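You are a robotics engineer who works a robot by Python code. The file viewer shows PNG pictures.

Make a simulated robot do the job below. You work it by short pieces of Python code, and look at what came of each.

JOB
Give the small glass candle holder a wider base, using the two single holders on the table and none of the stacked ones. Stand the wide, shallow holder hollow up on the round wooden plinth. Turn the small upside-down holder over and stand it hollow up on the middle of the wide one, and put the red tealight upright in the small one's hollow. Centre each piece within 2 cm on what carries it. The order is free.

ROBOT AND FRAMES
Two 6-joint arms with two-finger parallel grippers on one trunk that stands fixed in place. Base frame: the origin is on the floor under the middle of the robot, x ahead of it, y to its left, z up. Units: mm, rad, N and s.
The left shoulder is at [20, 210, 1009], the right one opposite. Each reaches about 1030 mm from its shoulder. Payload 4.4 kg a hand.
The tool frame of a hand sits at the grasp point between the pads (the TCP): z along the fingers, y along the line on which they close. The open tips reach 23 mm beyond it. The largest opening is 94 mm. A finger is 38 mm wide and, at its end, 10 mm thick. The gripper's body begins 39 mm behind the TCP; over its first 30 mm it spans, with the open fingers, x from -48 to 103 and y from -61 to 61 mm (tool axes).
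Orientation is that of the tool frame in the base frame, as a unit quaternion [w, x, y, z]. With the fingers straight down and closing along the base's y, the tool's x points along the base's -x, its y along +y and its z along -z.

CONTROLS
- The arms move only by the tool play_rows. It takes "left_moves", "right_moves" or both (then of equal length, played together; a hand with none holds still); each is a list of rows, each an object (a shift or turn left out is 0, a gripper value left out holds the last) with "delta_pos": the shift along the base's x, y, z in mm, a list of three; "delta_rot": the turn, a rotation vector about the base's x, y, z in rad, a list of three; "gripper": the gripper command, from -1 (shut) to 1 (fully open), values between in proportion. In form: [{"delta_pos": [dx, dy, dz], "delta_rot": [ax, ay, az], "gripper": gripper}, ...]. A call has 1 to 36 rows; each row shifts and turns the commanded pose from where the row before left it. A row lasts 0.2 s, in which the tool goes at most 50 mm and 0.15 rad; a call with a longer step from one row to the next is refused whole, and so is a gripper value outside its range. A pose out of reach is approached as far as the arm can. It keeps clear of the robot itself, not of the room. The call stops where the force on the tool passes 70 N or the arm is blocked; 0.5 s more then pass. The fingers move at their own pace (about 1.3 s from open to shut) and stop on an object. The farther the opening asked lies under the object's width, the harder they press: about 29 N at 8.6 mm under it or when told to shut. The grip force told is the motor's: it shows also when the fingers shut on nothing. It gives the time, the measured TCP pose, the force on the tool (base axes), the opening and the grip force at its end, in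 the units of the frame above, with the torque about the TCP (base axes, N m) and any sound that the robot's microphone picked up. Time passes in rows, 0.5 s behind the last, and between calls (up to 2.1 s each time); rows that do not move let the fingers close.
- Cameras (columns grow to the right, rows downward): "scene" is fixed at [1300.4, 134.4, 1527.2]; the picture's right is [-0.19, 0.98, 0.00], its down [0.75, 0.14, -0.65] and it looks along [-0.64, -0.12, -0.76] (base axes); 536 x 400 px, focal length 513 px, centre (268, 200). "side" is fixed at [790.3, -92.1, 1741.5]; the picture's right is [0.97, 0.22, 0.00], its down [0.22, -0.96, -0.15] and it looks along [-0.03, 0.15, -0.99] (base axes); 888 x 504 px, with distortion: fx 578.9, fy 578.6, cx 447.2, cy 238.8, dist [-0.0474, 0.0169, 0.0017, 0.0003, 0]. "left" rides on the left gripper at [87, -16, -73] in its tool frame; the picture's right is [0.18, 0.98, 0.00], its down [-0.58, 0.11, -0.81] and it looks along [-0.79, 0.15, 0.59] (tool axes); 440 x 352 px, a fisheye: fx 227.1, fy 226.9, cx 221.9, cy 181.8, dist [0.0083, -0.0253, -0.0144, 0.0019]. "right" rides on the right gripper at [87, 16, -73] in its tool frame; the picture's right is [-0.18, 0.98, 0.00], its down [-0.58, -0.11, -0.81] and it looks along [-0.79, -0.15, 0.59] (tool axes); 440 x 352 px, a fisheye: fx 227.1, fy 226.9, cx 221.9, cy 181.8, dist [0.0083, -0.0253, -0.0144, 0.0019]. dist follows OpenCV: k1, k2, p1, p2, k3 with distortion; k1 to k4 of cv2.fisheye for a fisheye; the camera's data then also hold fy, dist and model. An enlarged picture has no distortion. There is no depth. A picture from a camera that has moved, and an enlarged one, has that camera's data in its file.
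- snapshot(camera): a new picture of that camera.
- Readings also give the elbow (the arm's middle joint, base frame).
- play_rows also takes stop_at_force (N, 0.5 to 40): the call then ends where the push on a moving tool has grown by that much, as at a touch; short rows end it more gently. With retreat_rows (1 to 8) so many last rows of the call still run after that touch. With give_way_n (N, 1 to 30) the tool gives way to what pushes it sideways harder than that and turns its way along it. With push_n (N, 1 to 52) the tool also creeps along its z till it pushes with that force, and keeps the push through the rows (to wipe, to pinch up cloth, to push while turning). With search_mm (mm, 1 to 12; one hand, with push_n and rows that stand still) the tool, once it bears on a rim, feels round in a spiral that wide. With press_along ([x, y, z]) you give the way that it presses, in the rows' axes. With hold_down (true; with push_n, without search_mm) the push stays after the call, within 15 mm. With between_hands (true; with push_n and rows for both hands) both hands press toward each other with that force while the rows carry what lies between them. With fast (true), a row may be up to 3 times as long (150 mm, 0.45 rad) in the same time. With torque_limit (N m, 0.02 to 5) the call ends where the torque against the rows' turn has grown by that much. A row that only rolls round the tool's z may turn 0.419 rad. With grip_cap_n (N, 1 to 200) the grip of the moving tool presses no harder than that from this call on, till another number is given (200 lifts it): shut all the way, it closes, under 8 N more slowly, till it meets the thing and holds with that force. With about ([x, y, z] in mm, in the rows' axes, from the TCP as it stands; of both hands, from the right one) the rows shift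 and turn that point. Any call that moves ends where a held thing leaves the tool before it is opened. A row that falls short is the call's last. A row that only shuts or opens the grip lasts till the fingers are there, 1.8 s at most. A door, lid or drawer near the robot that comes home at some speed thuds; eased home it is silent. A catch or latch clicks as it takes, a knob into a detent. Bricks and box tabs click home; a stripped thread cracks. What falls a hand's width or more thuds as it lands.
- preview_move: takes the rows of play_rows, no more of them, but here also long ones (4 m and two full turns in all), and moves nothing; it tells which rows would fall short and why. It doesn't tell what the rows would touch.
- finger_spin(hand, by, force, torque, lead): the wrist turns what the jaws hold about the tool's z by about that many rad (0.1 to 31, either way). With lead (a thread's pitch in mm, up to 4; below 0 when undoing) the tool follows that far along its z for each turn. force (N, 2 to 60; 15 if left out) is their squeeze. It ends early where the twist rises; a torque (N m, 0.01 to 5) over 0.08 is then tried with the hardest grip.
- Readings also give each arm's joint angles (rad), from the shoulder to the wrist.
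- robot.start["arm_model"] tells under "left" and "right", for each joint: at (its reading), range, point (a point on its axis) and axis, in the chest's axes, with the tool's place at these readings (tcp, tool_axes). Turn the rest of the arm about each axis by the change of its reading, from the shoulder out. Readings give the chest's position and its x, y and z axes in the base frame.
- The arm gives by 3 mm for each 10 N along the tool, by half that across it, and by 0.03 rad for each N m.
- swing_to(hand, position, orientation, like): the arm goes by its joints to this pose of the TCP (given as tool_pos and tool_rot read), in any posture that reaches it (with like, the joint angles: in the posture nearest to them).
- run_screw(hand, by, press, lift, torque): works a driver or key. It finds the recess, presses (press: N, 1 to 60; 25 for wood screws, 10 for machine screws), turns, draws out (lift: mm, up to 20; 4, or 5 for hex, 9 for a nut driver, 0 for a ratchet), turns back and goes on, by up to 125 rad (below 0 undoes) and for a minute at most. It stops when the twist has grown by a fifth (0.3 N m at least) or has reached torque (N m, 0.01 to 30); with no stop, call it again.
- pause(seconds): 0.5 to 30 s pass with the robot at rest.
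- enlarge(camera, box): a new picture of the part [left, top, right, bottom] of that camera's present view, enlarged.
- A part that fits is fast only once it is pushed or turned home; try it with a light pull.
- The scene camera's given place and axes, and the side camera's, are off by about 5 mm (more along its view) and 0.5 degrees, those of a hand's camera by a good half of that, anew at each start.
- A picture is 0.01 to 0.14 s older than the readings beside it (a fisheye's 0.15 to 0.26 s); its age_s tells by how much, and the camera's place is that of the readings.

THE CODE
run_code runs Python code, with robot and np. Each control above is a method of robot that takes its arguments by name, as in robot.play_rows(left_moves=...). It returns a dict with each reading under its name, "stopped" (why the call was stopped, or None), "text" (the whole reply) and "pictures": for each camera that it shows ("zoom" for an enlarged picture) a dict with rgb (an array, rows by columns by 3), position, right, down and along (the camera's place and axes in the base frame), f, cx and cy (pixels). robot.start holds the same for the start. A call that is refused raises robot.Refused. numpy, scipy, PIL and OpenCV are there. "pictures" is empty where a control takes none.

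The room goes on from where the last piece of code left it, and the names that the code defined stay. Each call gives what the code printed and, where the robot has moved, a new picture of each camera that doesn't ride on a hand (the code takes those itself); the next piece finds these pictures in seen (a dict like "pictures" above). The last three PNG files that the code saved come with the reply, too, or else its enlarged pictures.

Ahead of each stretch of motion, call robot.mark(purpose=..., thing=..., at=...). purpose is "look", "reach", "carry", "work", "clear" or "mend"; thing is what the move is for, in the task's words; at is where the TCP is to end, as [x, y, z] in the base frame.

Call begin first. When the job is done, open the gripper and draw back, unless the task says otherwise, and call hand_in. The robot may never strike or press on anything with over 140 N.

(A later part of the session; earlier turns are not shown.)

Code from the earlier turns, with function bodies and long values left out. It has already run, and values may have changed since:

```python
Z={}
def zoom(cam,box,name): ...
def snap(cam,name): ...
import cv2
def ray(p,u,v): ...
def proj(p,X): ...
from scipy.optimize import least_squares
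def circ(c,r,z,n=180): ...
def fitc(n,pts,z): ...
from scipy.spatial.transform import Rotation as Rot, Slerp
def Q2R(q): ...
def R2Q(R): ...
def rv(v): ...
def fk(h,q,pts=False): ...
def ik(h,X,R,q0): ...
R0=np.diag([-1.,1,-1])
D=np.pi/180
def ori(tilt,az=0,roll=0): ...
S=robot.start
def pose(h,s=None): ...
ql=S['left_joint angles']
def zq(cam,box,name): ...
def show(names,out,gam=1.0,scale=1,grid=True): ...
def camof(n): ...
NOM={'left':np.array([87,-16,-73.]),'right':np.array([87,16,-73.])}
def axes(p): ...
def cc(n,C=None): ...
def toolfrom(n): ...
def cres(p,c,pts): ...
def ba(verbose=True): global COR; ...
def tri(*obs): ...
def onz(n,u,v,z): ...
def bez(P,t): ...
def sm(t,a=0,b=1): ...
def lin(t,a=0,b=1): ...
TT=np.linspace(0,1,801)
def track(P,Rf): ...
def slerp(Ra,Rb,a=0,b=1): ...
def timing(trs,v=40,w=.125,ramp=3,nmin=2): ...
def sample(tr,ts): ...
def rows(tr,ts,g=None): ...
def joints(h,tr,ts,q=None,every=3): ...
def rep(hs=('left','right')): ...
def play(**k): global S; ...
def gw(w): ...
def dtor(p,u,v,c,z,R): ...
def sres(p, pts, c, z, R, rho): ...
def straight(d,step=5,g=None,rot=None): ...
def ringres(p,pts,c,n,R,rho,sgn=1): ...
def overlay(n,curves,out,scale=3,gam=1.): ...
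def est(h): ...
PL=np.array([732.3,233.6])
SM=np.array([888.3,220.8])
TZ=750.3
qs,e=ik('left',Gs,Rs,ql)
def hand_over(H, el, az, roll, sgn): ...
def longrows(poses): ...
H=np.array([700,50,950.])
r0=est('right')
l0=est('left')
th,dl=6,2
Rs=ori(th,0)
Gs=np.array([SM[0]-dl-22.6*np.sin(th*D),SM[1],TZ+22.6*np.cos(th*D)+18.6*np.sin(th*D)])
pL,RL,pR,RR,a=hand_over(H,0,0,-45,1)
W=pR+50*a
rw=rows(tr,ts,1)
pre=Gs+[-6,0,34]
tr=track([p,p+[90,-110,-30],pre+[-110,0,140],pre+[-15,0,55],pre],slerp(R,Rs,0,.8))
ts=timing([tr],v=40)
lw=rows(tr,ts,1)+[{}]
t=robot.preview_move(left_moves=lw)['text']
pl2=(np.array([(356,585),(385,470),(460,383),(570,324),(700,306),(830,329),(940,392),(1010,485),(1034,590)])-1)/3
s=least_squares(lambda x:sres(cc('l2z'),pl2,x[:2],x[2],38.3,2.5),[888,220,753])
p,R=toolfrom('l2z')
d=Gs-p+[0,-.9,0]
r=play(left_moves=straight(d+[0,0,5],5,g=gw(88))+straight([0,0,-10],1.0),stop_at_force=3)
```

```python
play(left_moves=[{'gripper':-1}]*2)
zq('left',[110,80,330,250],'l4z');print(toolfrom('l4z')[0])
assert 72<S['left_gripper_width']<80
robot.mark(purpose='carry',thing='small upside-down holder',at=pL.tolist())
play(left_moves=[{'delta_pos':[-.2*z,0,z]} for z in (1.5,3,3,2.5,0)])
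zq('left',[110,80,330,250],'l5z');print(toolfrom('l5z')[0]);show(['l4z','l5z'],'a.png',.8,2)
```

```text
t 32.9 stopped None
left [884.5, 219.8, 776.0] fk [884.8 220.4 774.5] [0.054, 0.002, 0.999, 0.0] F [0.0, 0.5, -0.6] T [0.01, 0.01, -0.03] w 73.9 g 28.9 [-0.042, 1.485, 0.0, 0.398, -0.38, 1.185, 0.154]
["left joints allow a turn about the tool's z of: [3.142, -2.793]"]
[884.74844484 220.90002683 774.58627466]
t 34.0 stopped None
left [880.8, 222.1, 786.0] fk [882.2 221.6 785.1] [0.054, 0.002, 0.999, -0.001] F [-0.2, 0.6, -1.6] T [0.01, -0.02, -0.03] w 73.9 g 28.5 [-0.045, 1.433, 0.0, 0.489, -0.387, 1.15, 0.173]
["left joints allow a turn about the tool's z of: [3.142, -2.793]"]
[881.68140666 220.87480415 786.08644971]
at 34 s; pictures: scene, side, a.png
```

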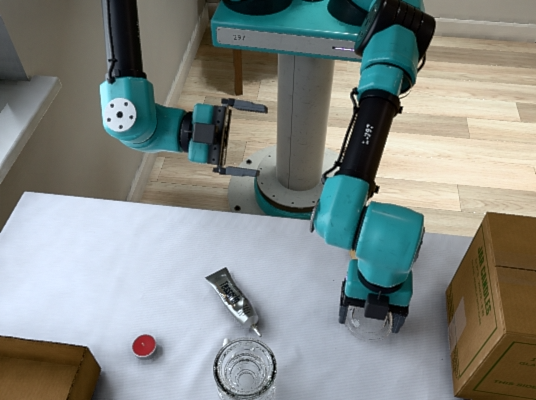

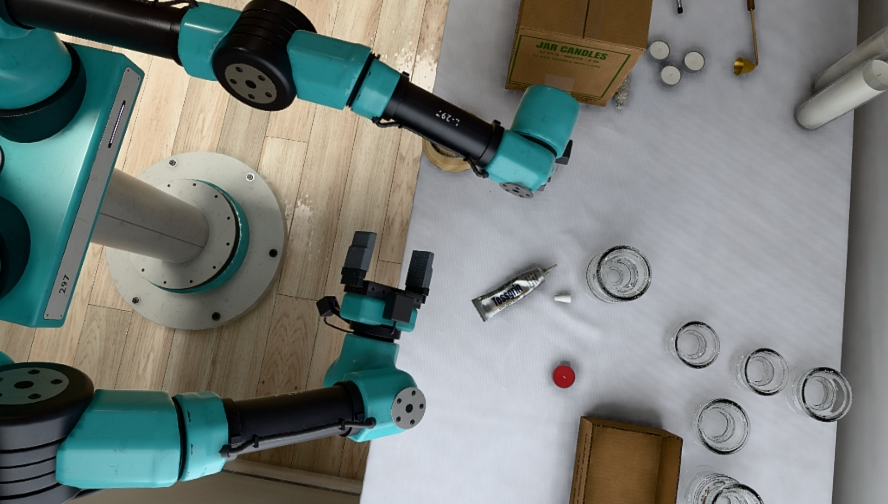

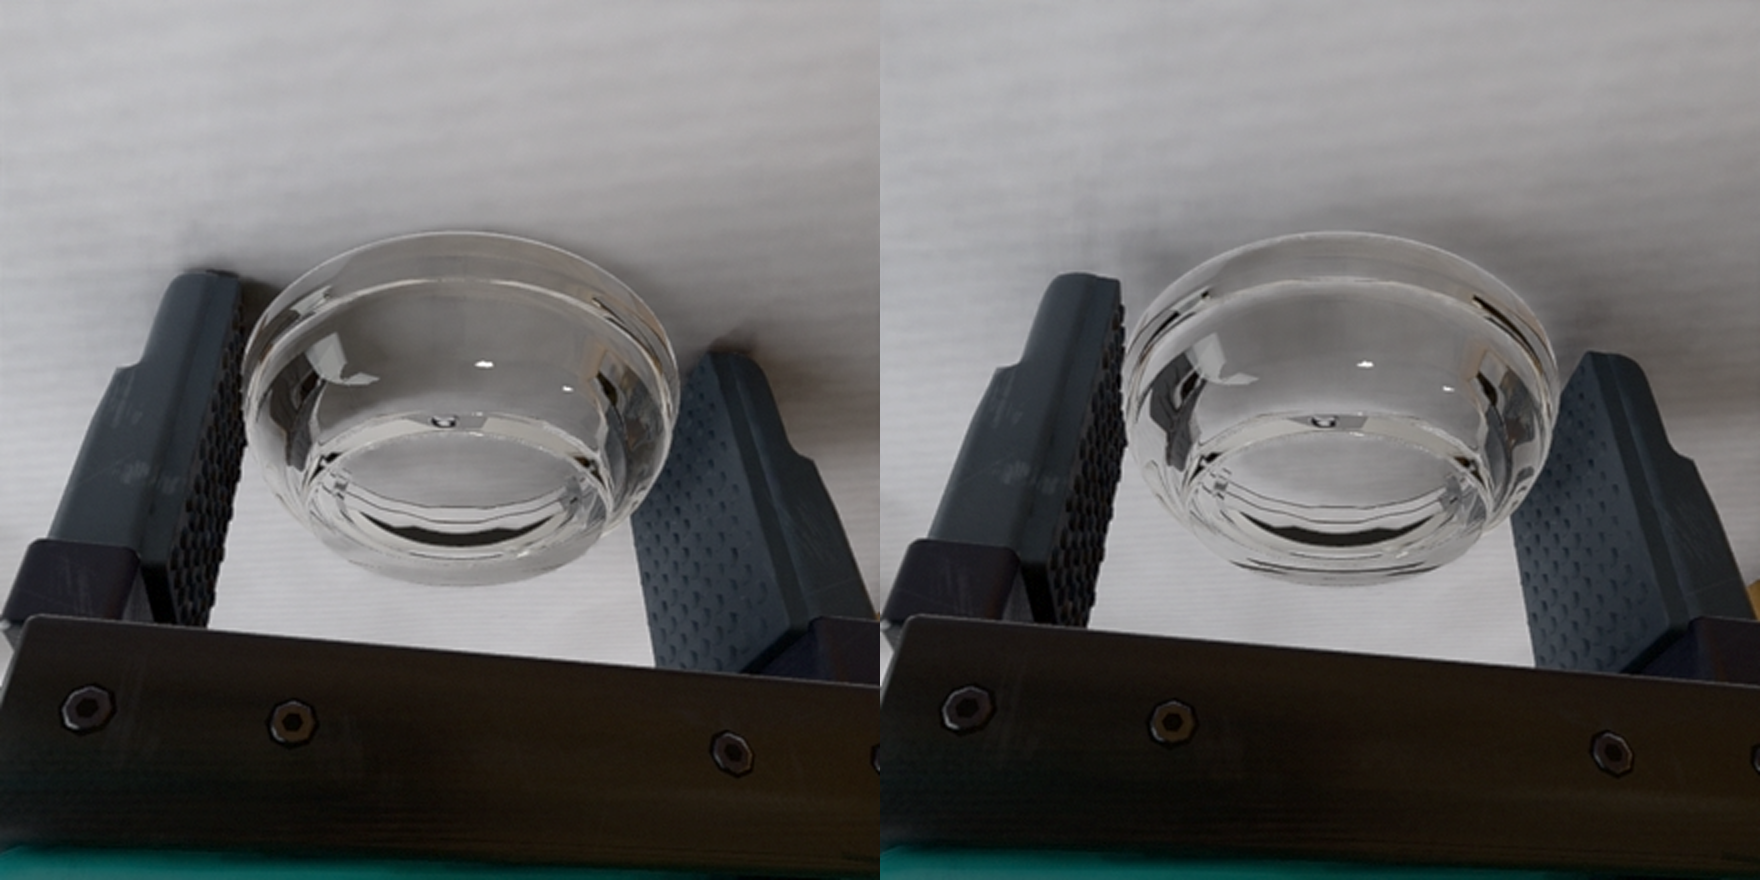

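```python
pl4=(np.array([(243,385),(262,318),(310,271),(380,240),(460,231),(540,244),(612,281),(662,335),(680,400)])-.5)/2
s=least_squares(lambda x:sres(cc('l4z'),pl4,x[:2],752.5,x[2],2.5),[888,220,38]);p,R=toolfrom('l4z');print(s.x.round(1),s.fun.round(1))
cL=R.T@(np.r_[s.x[:2],750]-p);print('rim centre in left tool',cL);cL[1]=0
aL=R.T@np.array([0,0,-1.])
H=np.array([750,50,925.])
_,RL,_,RR,a=hand_over(H,0,0,-45,1);pL=H-RL@cL;pR=H+15*a;W=pR+26*a
p,R=est('left');pr_,Rr_=est('right')
trl=track([p,p+[-10,0,45],p+[-70,-40,110],pL+[8,50,0],pL],slerp(R,RL,.12,.92))
trr=(pr_+np.outer(sm(TT,.35,1),W-pr_),Rot.from_matrix(np.array([slerp(Rr_,RR,.35,1)(t) for t in TT])))
ts=timing([trl,trr],v=26,w=.1,ramp=4)
joints('left',trl,ts)
def fingers(p,R,w):
    g=np.array([[x,sy*(w/2+y),z] for x in(-19,0,19) for sy in(-1,1) for y in(0,12) for z in(-39,-20,0,12,23)]);return p+g@R.T
from scipy.spatial.distance import cdist
Xl,Rl_=sample(trl,ts);Xr,Rr2=sample(trr,ts)
print([round(cdist(np.r_[fingers(Xl[i],Rl_[i].as_matrix(),74),Xl[i]+Rl_[i].apply(cL+circ([0,0],38.3,0,36))],fingers(Xr[i],Rr2[i].as_matrix(),94)).min()) for i in range(len(ts))])
lw=rows(trl,ts)+[{}];rw=rows(trr,ts,1)+[{}];t=robot.preview_move(left_moves=lw,right_moves=rw)['text'];print(len(lw),t);assert 'every row' in t
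robot.mark(purpose='carry',thing='small upside-down holder',at=pL.tolist())
play(left_moves=lw,right_moves=rw)
zq('left',[110,80,330,250],'l6z');zq('right',[110,50,330,230],'r10z');show(['l5z','l6z'],'a.png',.8,2)
def ring(c,n,r,k=90):
    n=n/np.linalg.norm(n);u=np.cross(n,[.3,.2,.9]);u/=np.linalg.norm(u);v=np.cross(n,u);t=np.linspace(0,2*np.pi,k,endpoint=False);return c+r*(np.outer(np.cos(t),u)+np.outer(np.sin(t),v))
p,R=toolfrom('l6z');c=p+R@cL;n=R@aL
overlay('r10z',[ring(c-2.5*n,n,38.3),ring(c-24*n,n,25),fingers(p,R,75)],'b.png',3)
p2,R2=toolfrom('r10z');print('rim in right tool',R2.T@(c-p2),R2.T@n)
```

```text
[889.9 220.9  38. ] [-0.1 -0.2  0.1  0.4  0.4  0.1 -0.5 -0.6  0.6]
rim centre in left tool [-2.48052416  0.05310277 25.00520355]
left 0 [881. 222. 786.] [-0.04  1.42  0.52 -0.39  1.14  0.17] err 0.0 elb [ 489.  200. 1043.] wr [862. 222. 962.]
left 3 [870. 219. 816.] [-0.06  1.31  0.69 -0.4   1.08  0.22] err 0.0 elb [ 483.  210. 1093.] wr [851. 219. 992.]
left 6 [844. 202. 857.] [-0.06  1.22  0.74 -0.15  1.17  0.21] err 0.0 elb [ 473.  227. 1134.] wr [ 839.  240. 1030.]
left 9 [826. 189. 876.] [-0.03  1.19  0.72  0.13  1.27  0.22] err 0.0 elb [ 470.  244. 1141.] wr [ 832.  269. 1033.]
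left 12 [809. 175. 890.] [0.01 1.16 0.74 0.39 1.33 0.24] err 0.0 elb [ 467.  265. 1145.] wr [ 821.  293. 1021.]
left 15 [793. 161. 902.] [0.05 1.13 0.8  0.65 1.36 0.26] err 0.0 elb [ 462.  286. 1151.] wr [803. 309. 999.]
left 18 [777. 143. 914.] [0.09 1.11 0.91 0.92 1.37 0.26] err 0.0 elb [ 456.  304. 1158.] wr [778. 311. 969.]
left 21 [755. 106. 926.] [0.09 1.08 1.08 1.2  1.35 0.21] err 0.0 elb [ 450.  310. 1170.] wr [742. 282. 941.]
left 24 [746.  75. 929.] [0.05 1.07 1.13 1.24 1.31 0.18] err 0.0 elb [ 450.  296. 1178.] wr [733. 251. 942.]
[218, 215, 209, 198, 183, 175, 169, 162, 153, 143, 134, 125, 118, 112, 106, 102, 99, 94, 89, 85, 76, 52, 32, 21, 16]
25 every row is in reach
t 39.4 stopped None
left [746.7, 73.5, 928.3] fk [747.6  73.5 928.2] [-0.238, -0.305, 0.666, -0.638] F [0.0, 0.2, -1.1] T [0.0, 0.0, -0.03] w 73.9 g 29.0 [0.052, 1.072, 0.0, 1.122, 1.234, 1.309, 0.185]
right [749.9, 9.1, 925.8] fk [752.1   7.7 924.8] [0.273, -0.272, 0.653, 0.652] F [-0.9, -0.6, -0.2] T [0.0, -0.02, -0.04] w 94.0 g 0.0 [-0.038, 1.166, 0.0, 1.03, 1.304, 1.337, -1.377]
["left joints allow a turn about the tool's z of: [3.142, -2.793]", "right joints allow a turn about the tool's z of: [4.363, -1.571]", 'the left wrist leant on something, up to 46 N']
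rim in right tool [-0.88458775  0.14288753 40.97558259] [ 0.0018254   0.00514082 -1.00010582]
at 39 s; pictures: scene, side, a.png, b.png
```

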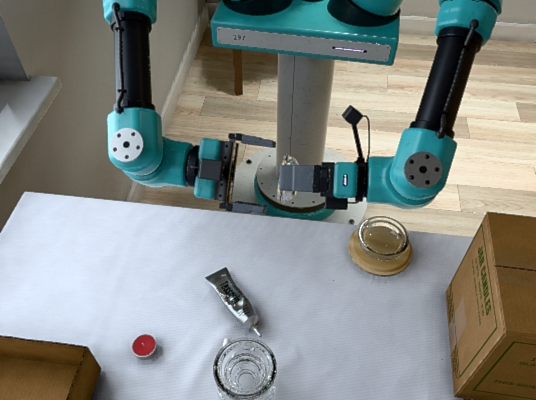

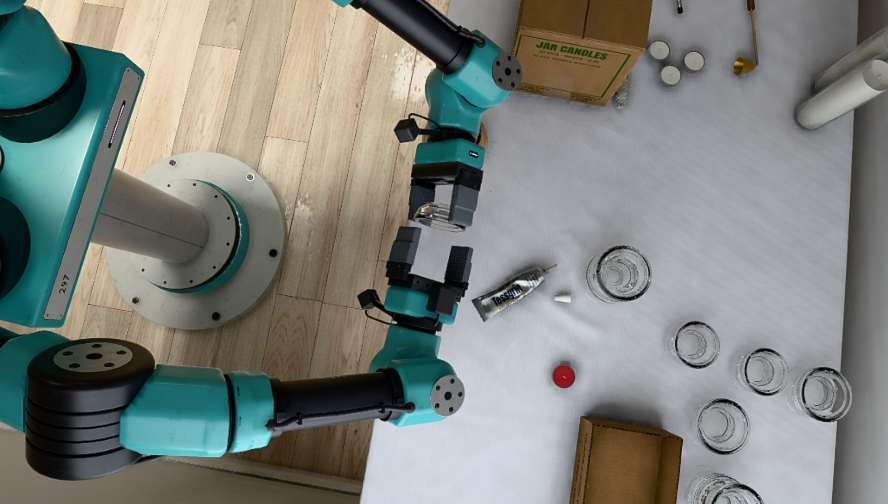

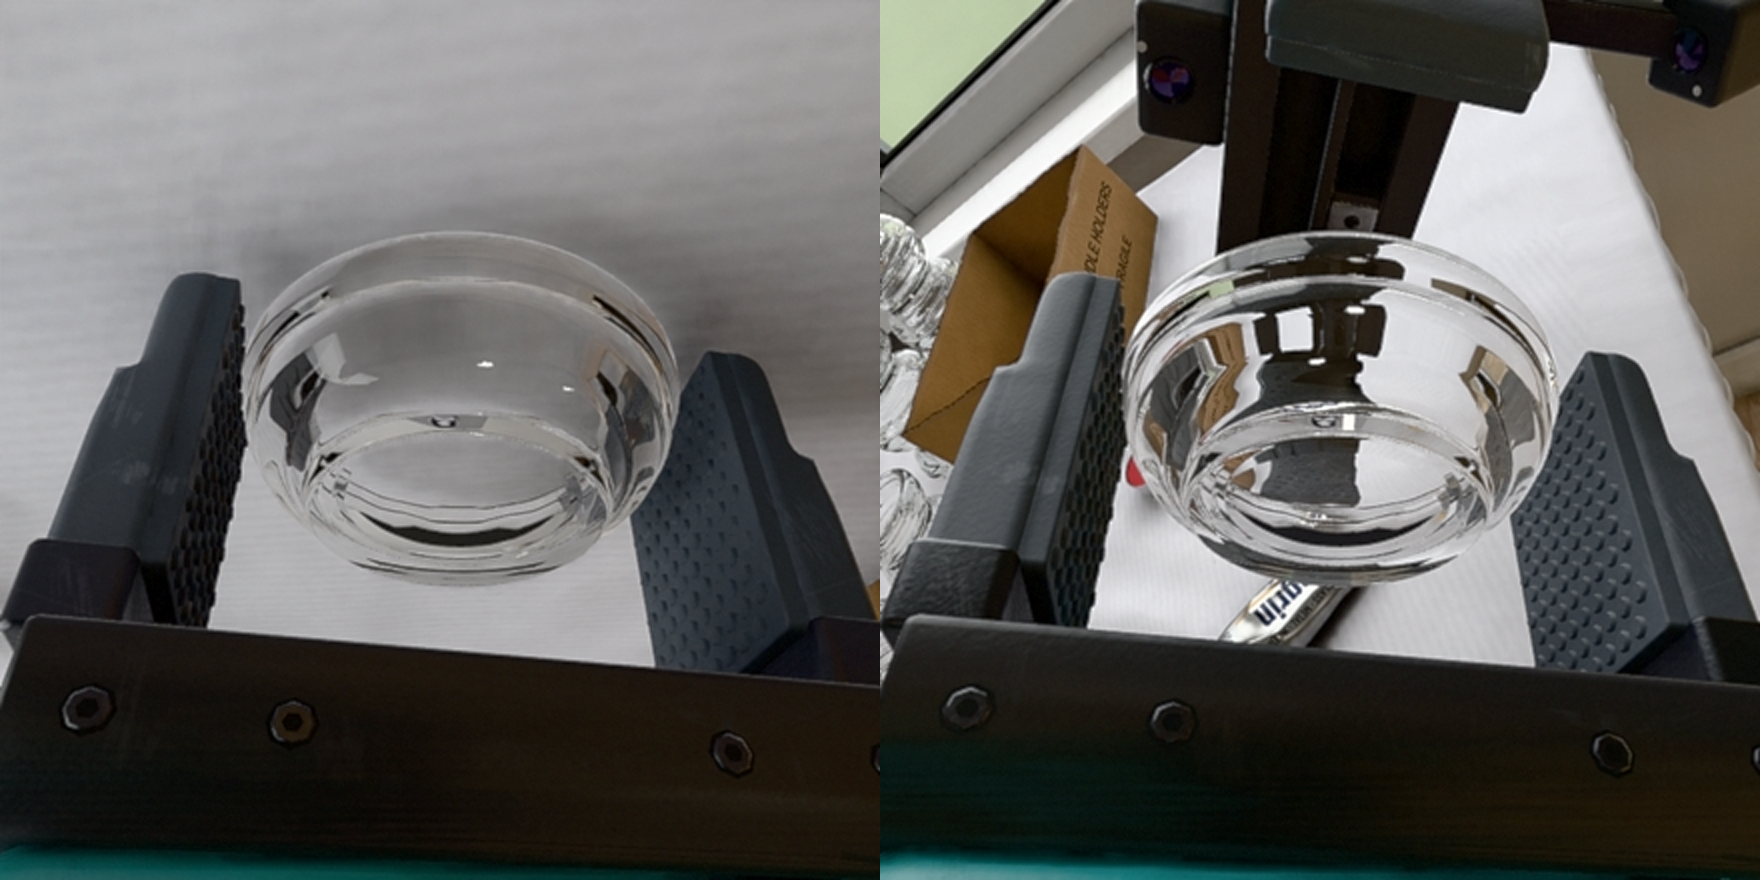

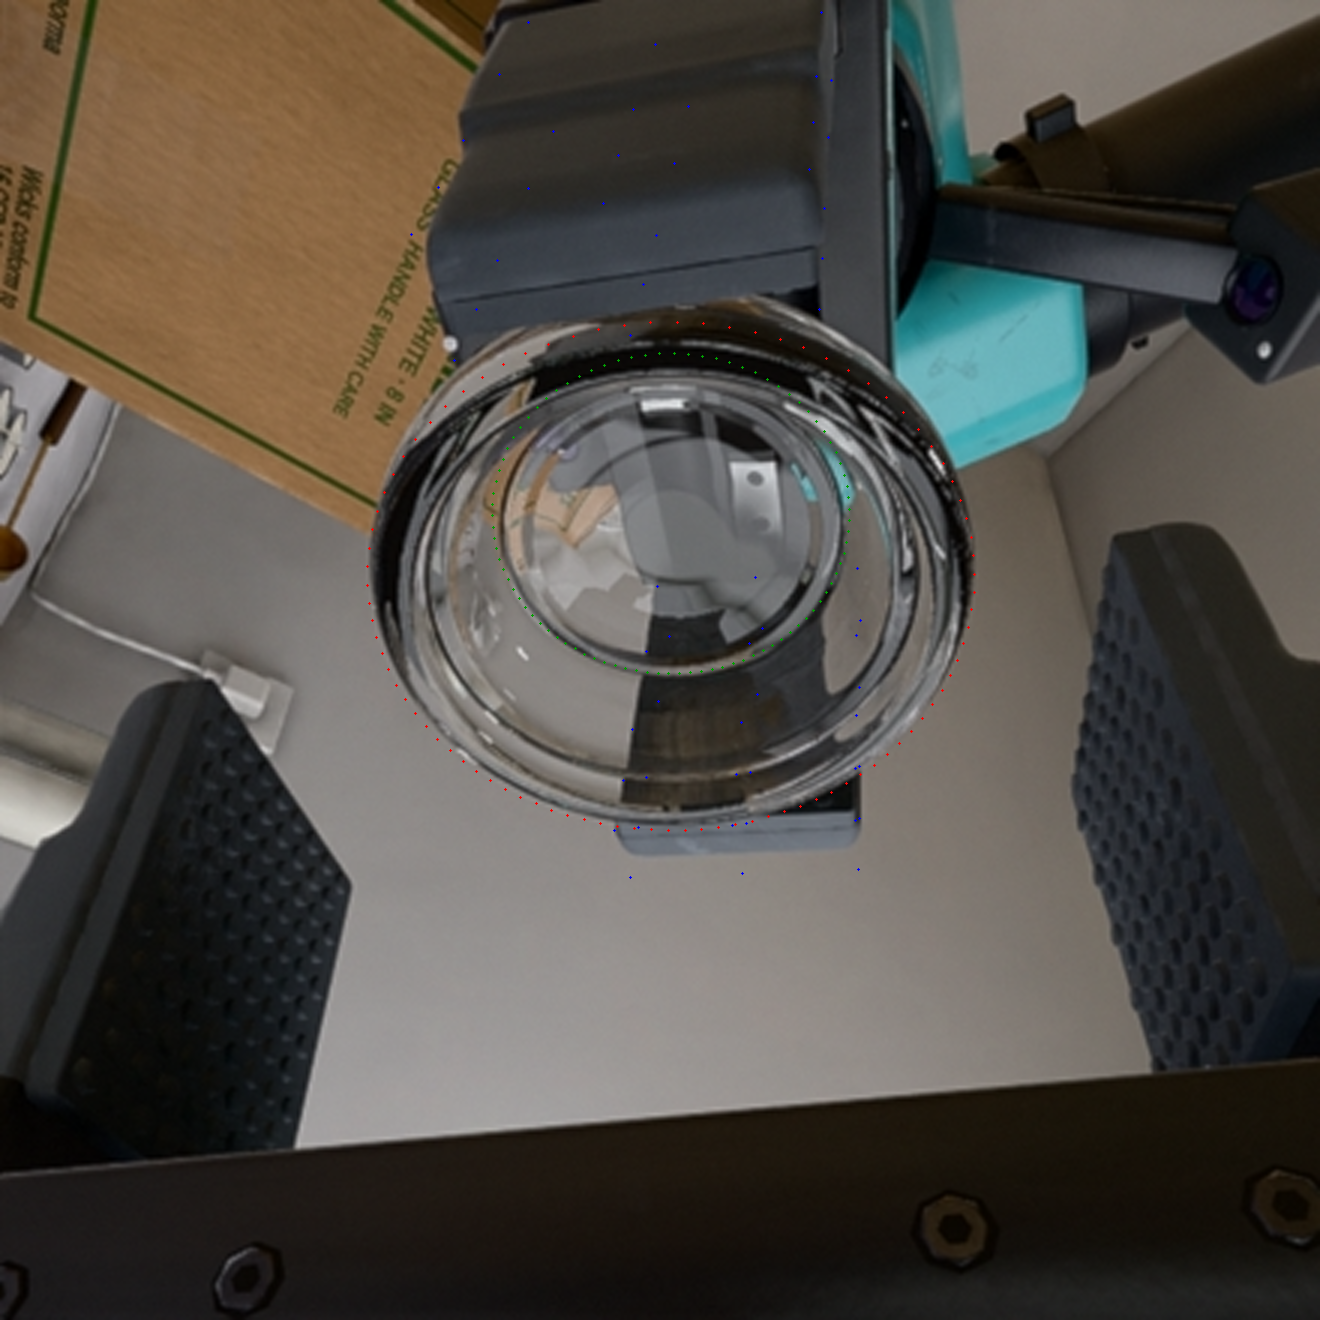

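```python
Z['si2']=seen['side'];Z['sc2']=seen['scene']
for n0,n1,b in (('si0','si2',(535,0,655,110)),('sc0','sc2',(445,205,536,400))):
    A,B=[cv2.cvtColor(Z[n]['rgb'].astype(np.uint8),cv2.COLOR_RGB2GRAY)[b[1]:b[3],b[0]:b[2]].astype(np.float32) for n in (n0,n1)]
    print('box shift px',cv2.phaseCorrelate(A,B))
pr10=(np.array([(370,570),(390,670),(450,750),(550,806),(660,826),(770,808),(870,755),(945,665),(973,560)])-1)/3
p2,R2=toolfrom('r10z')
for rad in (38,38.3):
    s=least_squares(lambda x:ringres(cc('r10z'),pr10,p2+R2@x,n,rad,2.5),[0,0,43.]);print(rad,s.x.round(2),s.fun.round(1))
zq('scene',[340,200,420,280],'sc5');WC=np.array([733,232.5]);overlay('sc5',[circ(WC,45.5,792.5,90),circ(PL,52,765,90),circ(WC,19,771,90)],'a.png',3)
zq('scene',[225,125,335,220],'sc6');show(['sc6'],'b.png',1,3)
```

```text
box shift px ((-0.042968705307878, -0.04455510210986091), 0.9936090434922112)
box shift px ((0.03925353227748474, 0.006379661761172883), 0.9791626339157422)
38 [ 0.08 -0.12 44.51] [-0.5  0.1  0.4  0.2  0.2 -0.3 -0.4 -0.2  0.5]
38.3 [-0.61 -0.26 45.42] [-0.5  0.1  0.4  0.2  0.2 -0.3 -0.4 -0.2  0.5]
at 39 s; pictures: a.png, b.png
```

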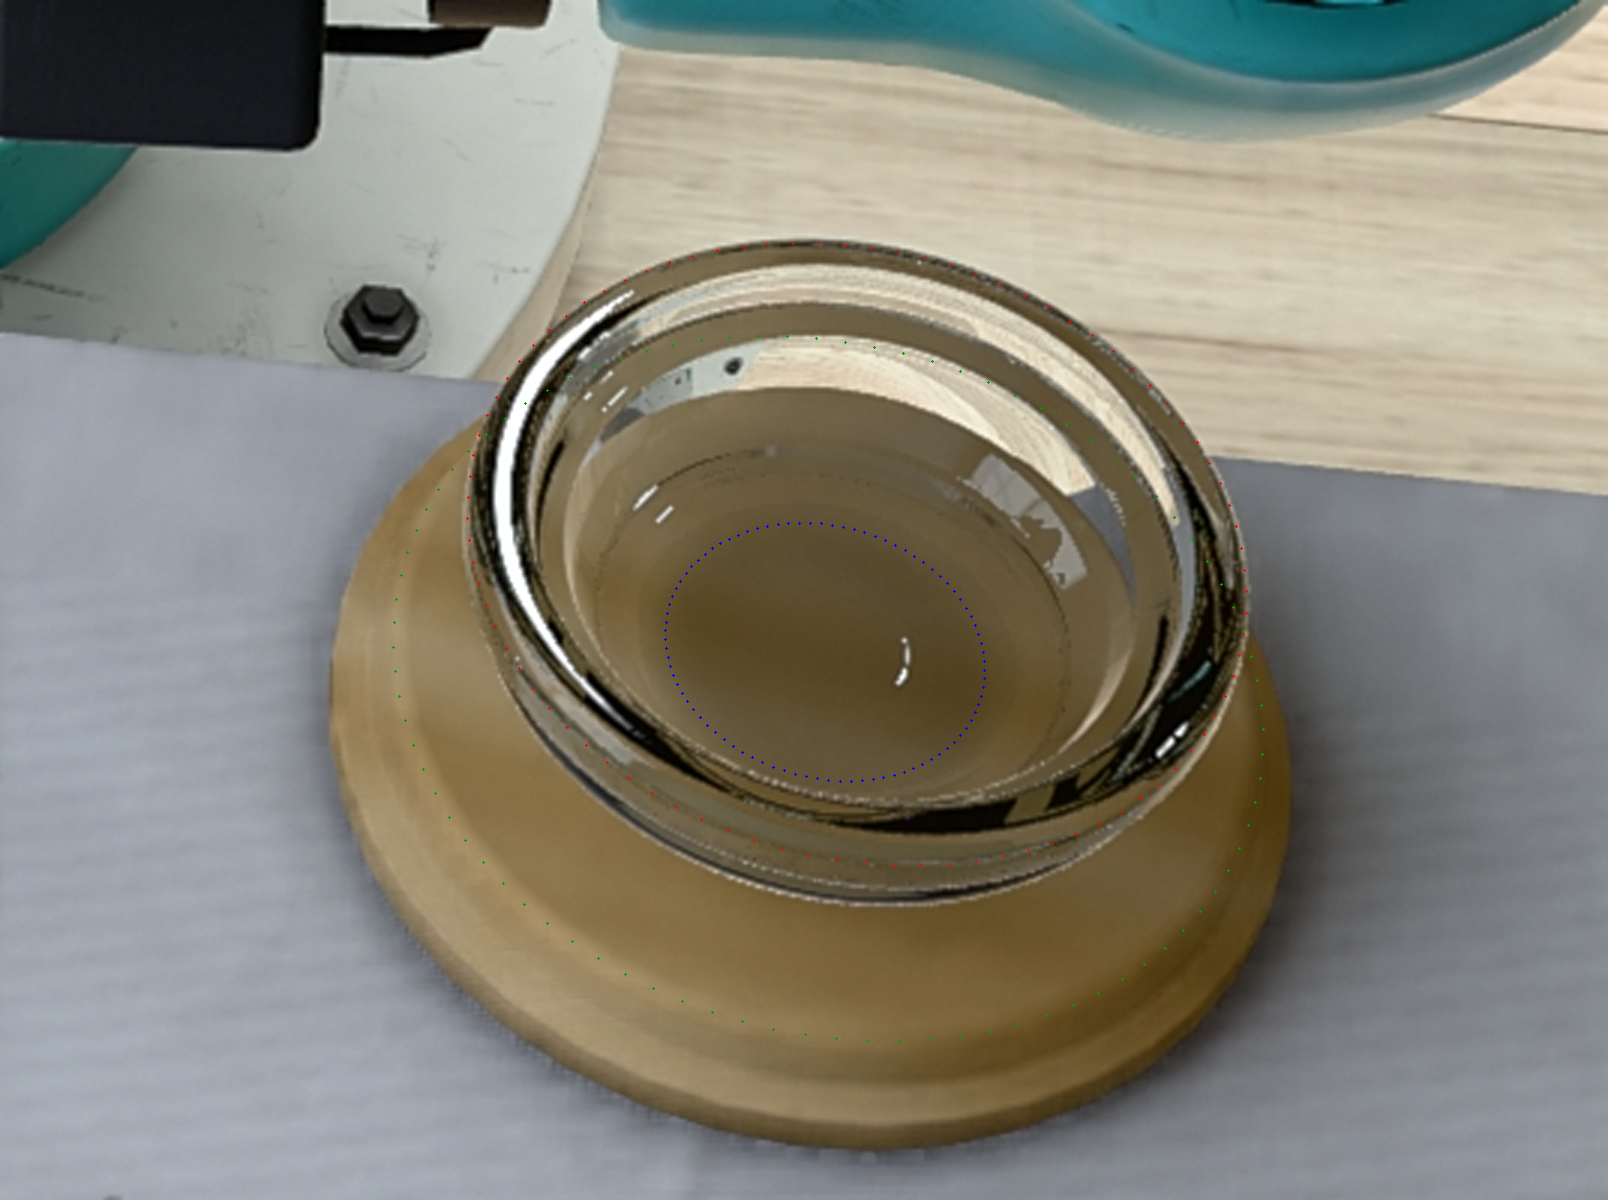

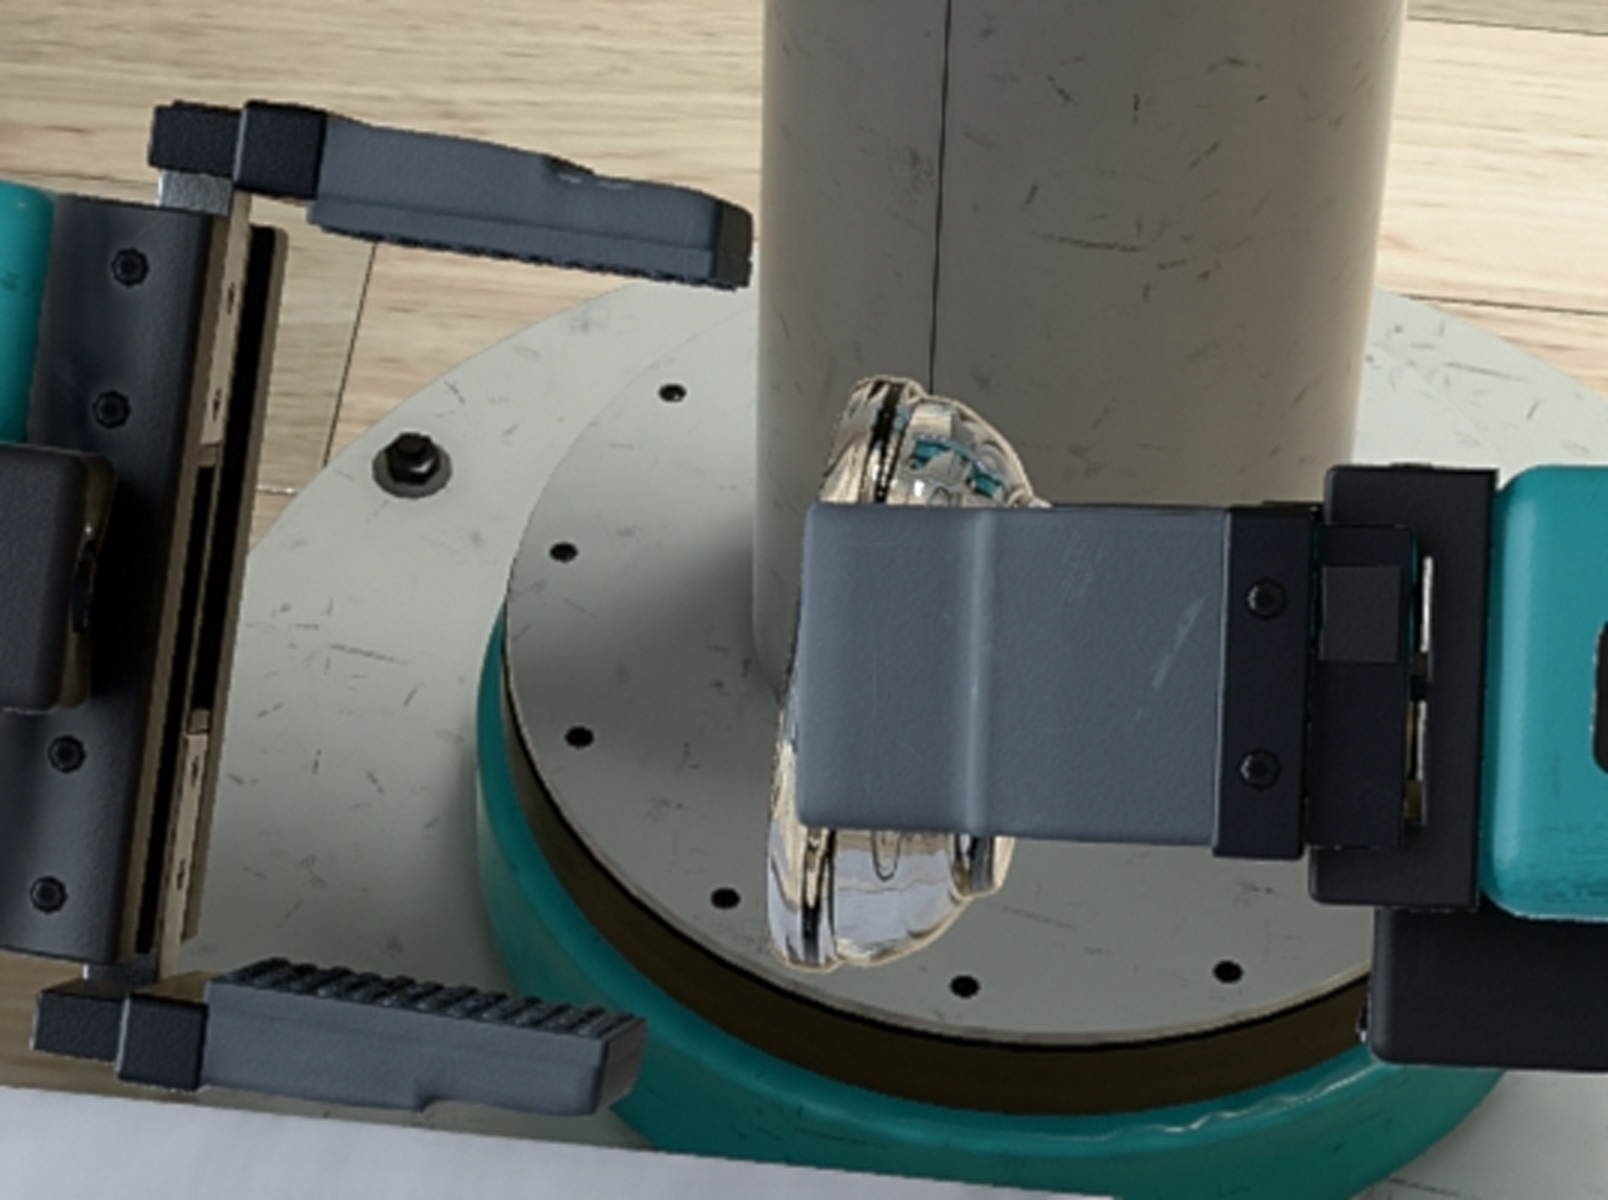

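```python
d=R2@np.array([-.3,-.1,26.2])
robot.mark(purpose='reach',thing='small holder',at=(p2+d).tolist())
rw=[{'delta_pos':(d*f).tolist(),'gripper':gw(86)} for f in (.15,.3,.3,.18,.07)]
r=play(right_moves=rw);assert not r['stopped']
play(right_moves=[{'gripper':-1}]*3);rep()
zq('left',[110,80,330,250],'l7z');zq('right',[110,80,330,250],'r11z');show(['l7z','r11z'],'a.png',.8,2)
zq('scene',[225,125,335,220],'sc7');show(['sc7'],'b.png',1,3)
```

```text
t 40.8 stopped None
right [750.8, 34.7, 925.4] fk [751.9  35.3 924.9] [0.273, -0.272, 0.653, 0.652] F [0.8, -0.1, -0.1] T [-0.01, -0.02, 0.0] w 86.1 g 0.0 [-0.072, 1.183, 0.0, 1.018, 1.321, 1.311, -1.375]
["right joints allow a turn about the tool's z of: [4.363, -1.571]"]
t 41.9 stopped None
right [750.4, 34.7, 925.8] fk [751.7  35.6 925.2] [0.273, -0.271, 0.653, 0.652] F [-1.5, 0.9, 0.8] T [-0.03, 0.03, 0.01] w 75.6 g 28.5 [-0.072, 1.182, 0.0, 1.021, 1.325, 1.309, -1.377]
["right joints allow a turn about the tool's z of: [4.363, -1.571]"]
t 41.9 stopped None
left [746.9, 73.6, 928.2] fk [747.7  73.4 927.8] [-0.238, -0.305, 0.666, -0.638] F [1.7, 0.6, -1.9] T [0.05, 0.03, 0.04] w 73.9 g 28.7 [0.052, 1.073, 0.0, 1.121, 1.234, 1.309, 0.185]
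right [750.4, 34.7, 925.8] fk [751.7  35.6 925.2] [0.273, -0.271, 0.653, 0.652] F [-1.5, 0.9, 0.8] T [-0.03, 0.03, 0.01] w 75.6 g 28.5 [-0.072, 1.182, 0.0, 1.021, 1.325, 1.309, -1.377]
at 42 s; pictures: scene, side, a.png, b.png
```

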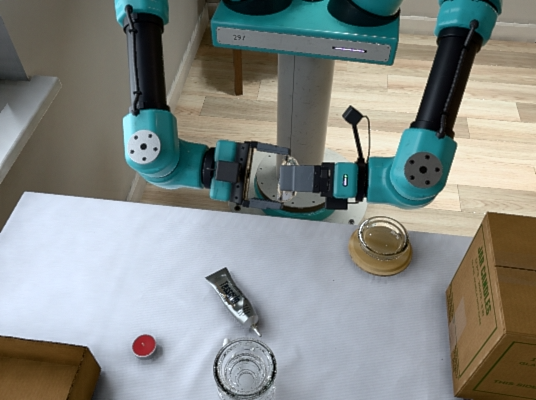

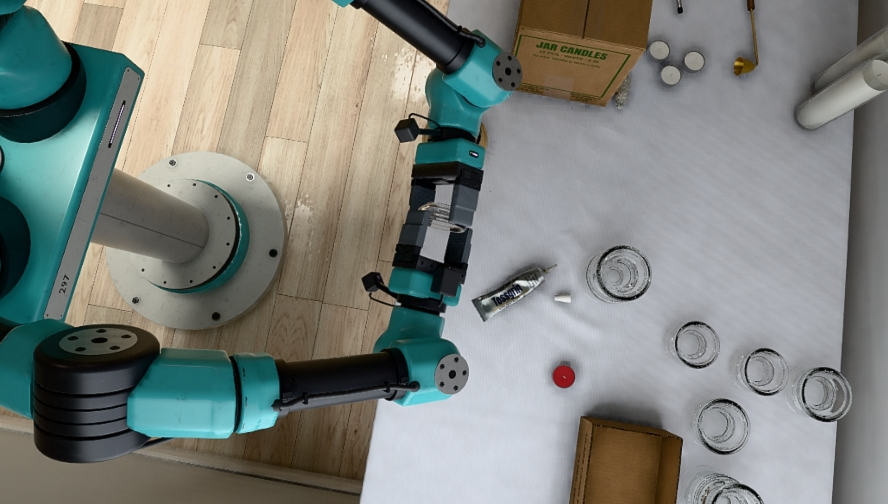

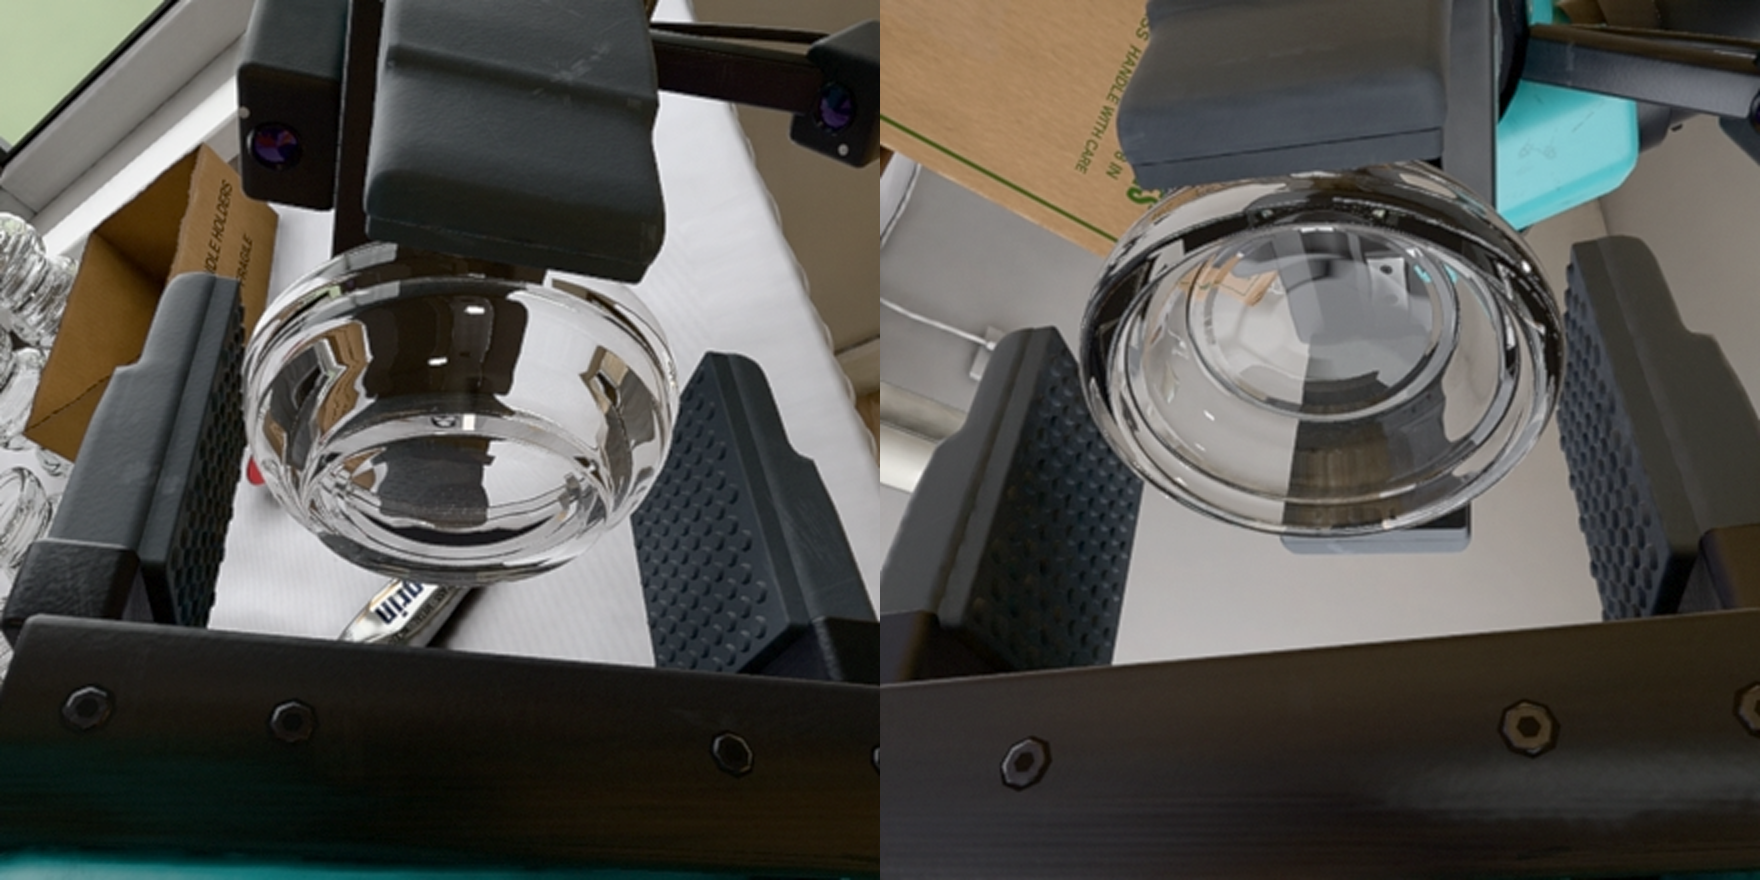

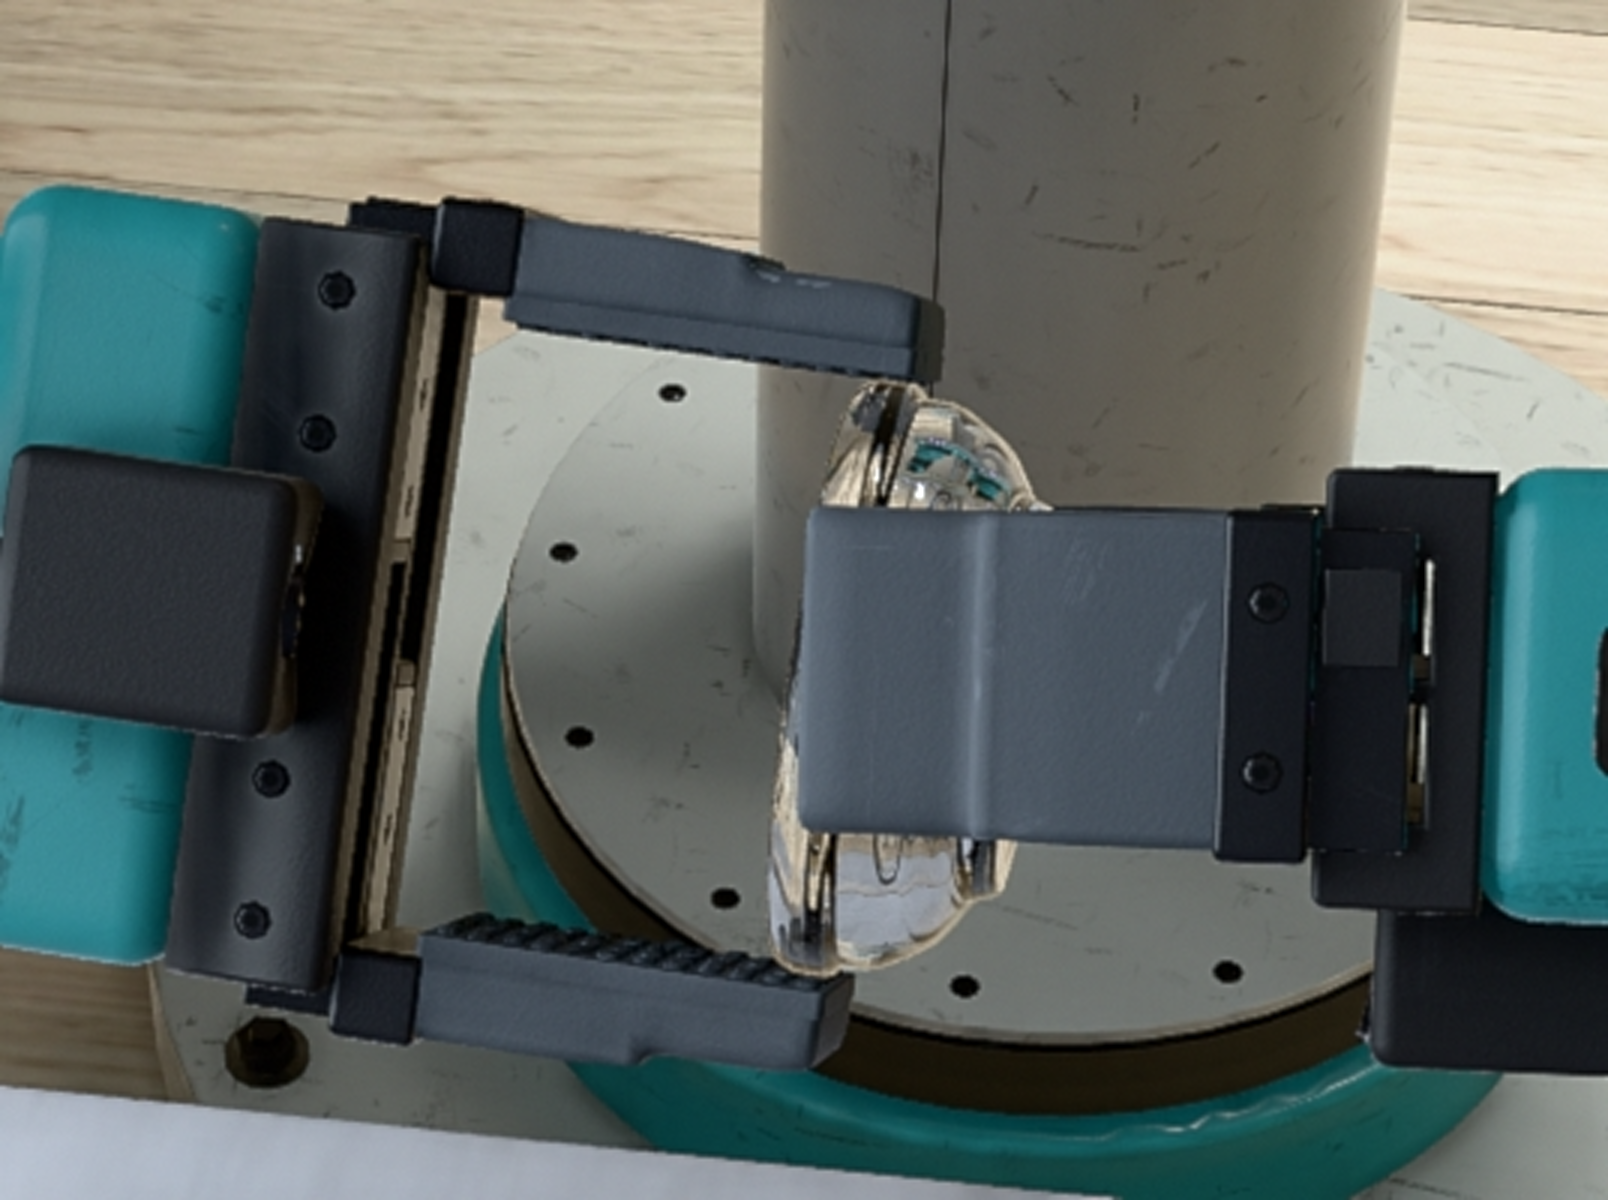

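```python
def dbox(X,o,ang,size):
    Y=(X-o)@rv([0,0,ang]);q=np.abs(Y-np.array(size)/2)-np.array(size)/2
    return np.linalg.norm(np.maximum(q,0),axis=1)+np.minimum(q.max(1),0)
def dcyl(X,c,r,top):
    q=np.stack([np.linalg.norm(X[:,:2]-c,axis=1)-r,X[:,2]-top],1);return np.linalg.norm(np.maximum(q,0),axis=1)+np.minimum(q.max(1),0)
print('open box foot',onz('r4z',611/3,965/3,750),onz('r4z',400/3,980/3,750),'top',onz('si0',581,416,830),onz('si0',683,437,830))
OBS={'jarbox':lambda X:dbox(X,np.array([796,346,750]),.05,[188,300,223]),
'openbox':lambda X:dbox(X,np.array([1045,-385,750]),.1,[170,205,85]),
'stack':lambda X:dcyl(X,[1037,51],52,870),'wide':lambda X:dcyl(X,WC,46,800),'tube':lambda X:dbox(X,np.array([845,-75,750]),.75,[170,48,25]),
'table':lambda X:dbox(X,np.array([670,-700,0]),0,[900,1700,750])}
def spheres(h,q):
    p,R,P=fk(h,q,1);w=P[5];ax=np.cross(P[5]-P[4],R[:,2]);ax/=np.linalg.norm(ax);ax*=np.sign(q[5])*(1 if h=='right' else -1)
    s=[(w,58),(w-12*ax,58),(w+60*ax,55),(w+80*ax,52),(w+50*R[:,2],50)]
    for f in np.linspace(0,1,6): s.append((P[3]*(1-f)+(w+60*ax)*f,62-15*f))
    for c,r in (([0,25,-70],40),([0,-25,-70],40),([-34,0,-55],24),(NOM[h]+[8,0,-6],24),([0,50,-35],22),([0,-50,-35],22)): s.append((p+R@np.array(c,float),r))
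    return np.array([a for a,b in s]),np.array([b for a,b in s])
def clear(h,tr,ts,q=None):
    X,R=sample(tr,ts);q=S[h+'_joint angles'] if q is None else q;m={k:(1e9,0) for k in OBS};Q=[];em=0
    for i in range(len(ts)):
        q,e=ik(h,X[i],R[i].as_matrix(),q);C,r=spheres(h,q);Q.append(q);em=max(e,em)
        for k,f in OBS.items(): m[k]=min(m[k],(round((f(C)-r).min()),i))
    Q=np.array(Q);print(h,m,'ik err',round(em,1),'\n  qmin',Q.min(0).round(2),'qmax',Q.max(0).round(2),'max step',np.abs(np.diff(Q,axis=0)).max(0).round(2));return q
print('the earlier carry:');clear('left',trl,ts,qs)
p,R=est('left');LH=np.array([560,365,1060.])
trl2=track([p,p+[0,22,2],p+[-6,45,10],p+[-100,130,90],LH],slerp(R,R0,.3,1));tsl=timing([trl2],v=36,w=.135)
clear('left',trl2,tsl)
p,R=est('right');Rq=ori(0,125);Gq=np.r_[WC,795.5+22.6]
trr2=track([p,p+[-5,70,0],Gq+[0,-35,85],Gq+[0,0,70],Gq+[0,0,28]],slerp(R,Rq,0,.75));tsr=timing([trr2],v=26,w=.11,ramp=4)
clear('right',trr2,tsr)
lw=rows(trl2,tsl,1);print(len(lw),robot.preview_move(left_moves=lw)['text'])
```

```text
open box foot [1040.76 -180.22  750.  ] [1047.93 -253.99  750.  ] top [1020.44 -173.72  830.  ] [1178.68 -170.41  830.  ]
the earlier carry:
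left {'jarbox': (-27, 16), 'openbox': (328, 0), 'stack': (114, 0), 'wide': (30, 0), 'tube': (100, 0), 'table': (49, 0)} ik err 0.0 
  qmin [-0.07  1.07  0.    0.52 -0.4   1.08  0.17] qmax [0.1  1.42 0.   1.13 1.24 1.37 0.26] max step [0.02 0.06 0.   0.09 0.1  0.04 0.02]
left {'jarbox': (16, 3), 'openbox': (379, 0), 'stack': (209, 0), 'wide': (76, 0), 'tube': (182, 0), 'table': (124, 0)} ik err 0.0 
  qmin [-0.11  0.35  0.    1.13 -0.42  0.99  0.18] qmax [0.09 1.07 0.   1.84 1.24 1.34 0.32] max step [0.03 0.06 0.   0.09 0.14 0.04 0.03]
right {'jarbox': (63, 25), 'openbox': (207, 0), 'stack': (175, 6), 'wide': (59, 25), 'tube': (100, 0), 'table': (95, 2)} ik err 0.0 
  qmin [-0.62  1.18  0.    0.55 -0.3   1.27 -1.46] qmax [-0.07  1.51  0.    1.03  1.33  1.36 -1.34] max step [0.04 0.05 0.   0.06 0.09 0.02 0.02]
19 every row is in reach
at 42 s; pictures: scene, side
```

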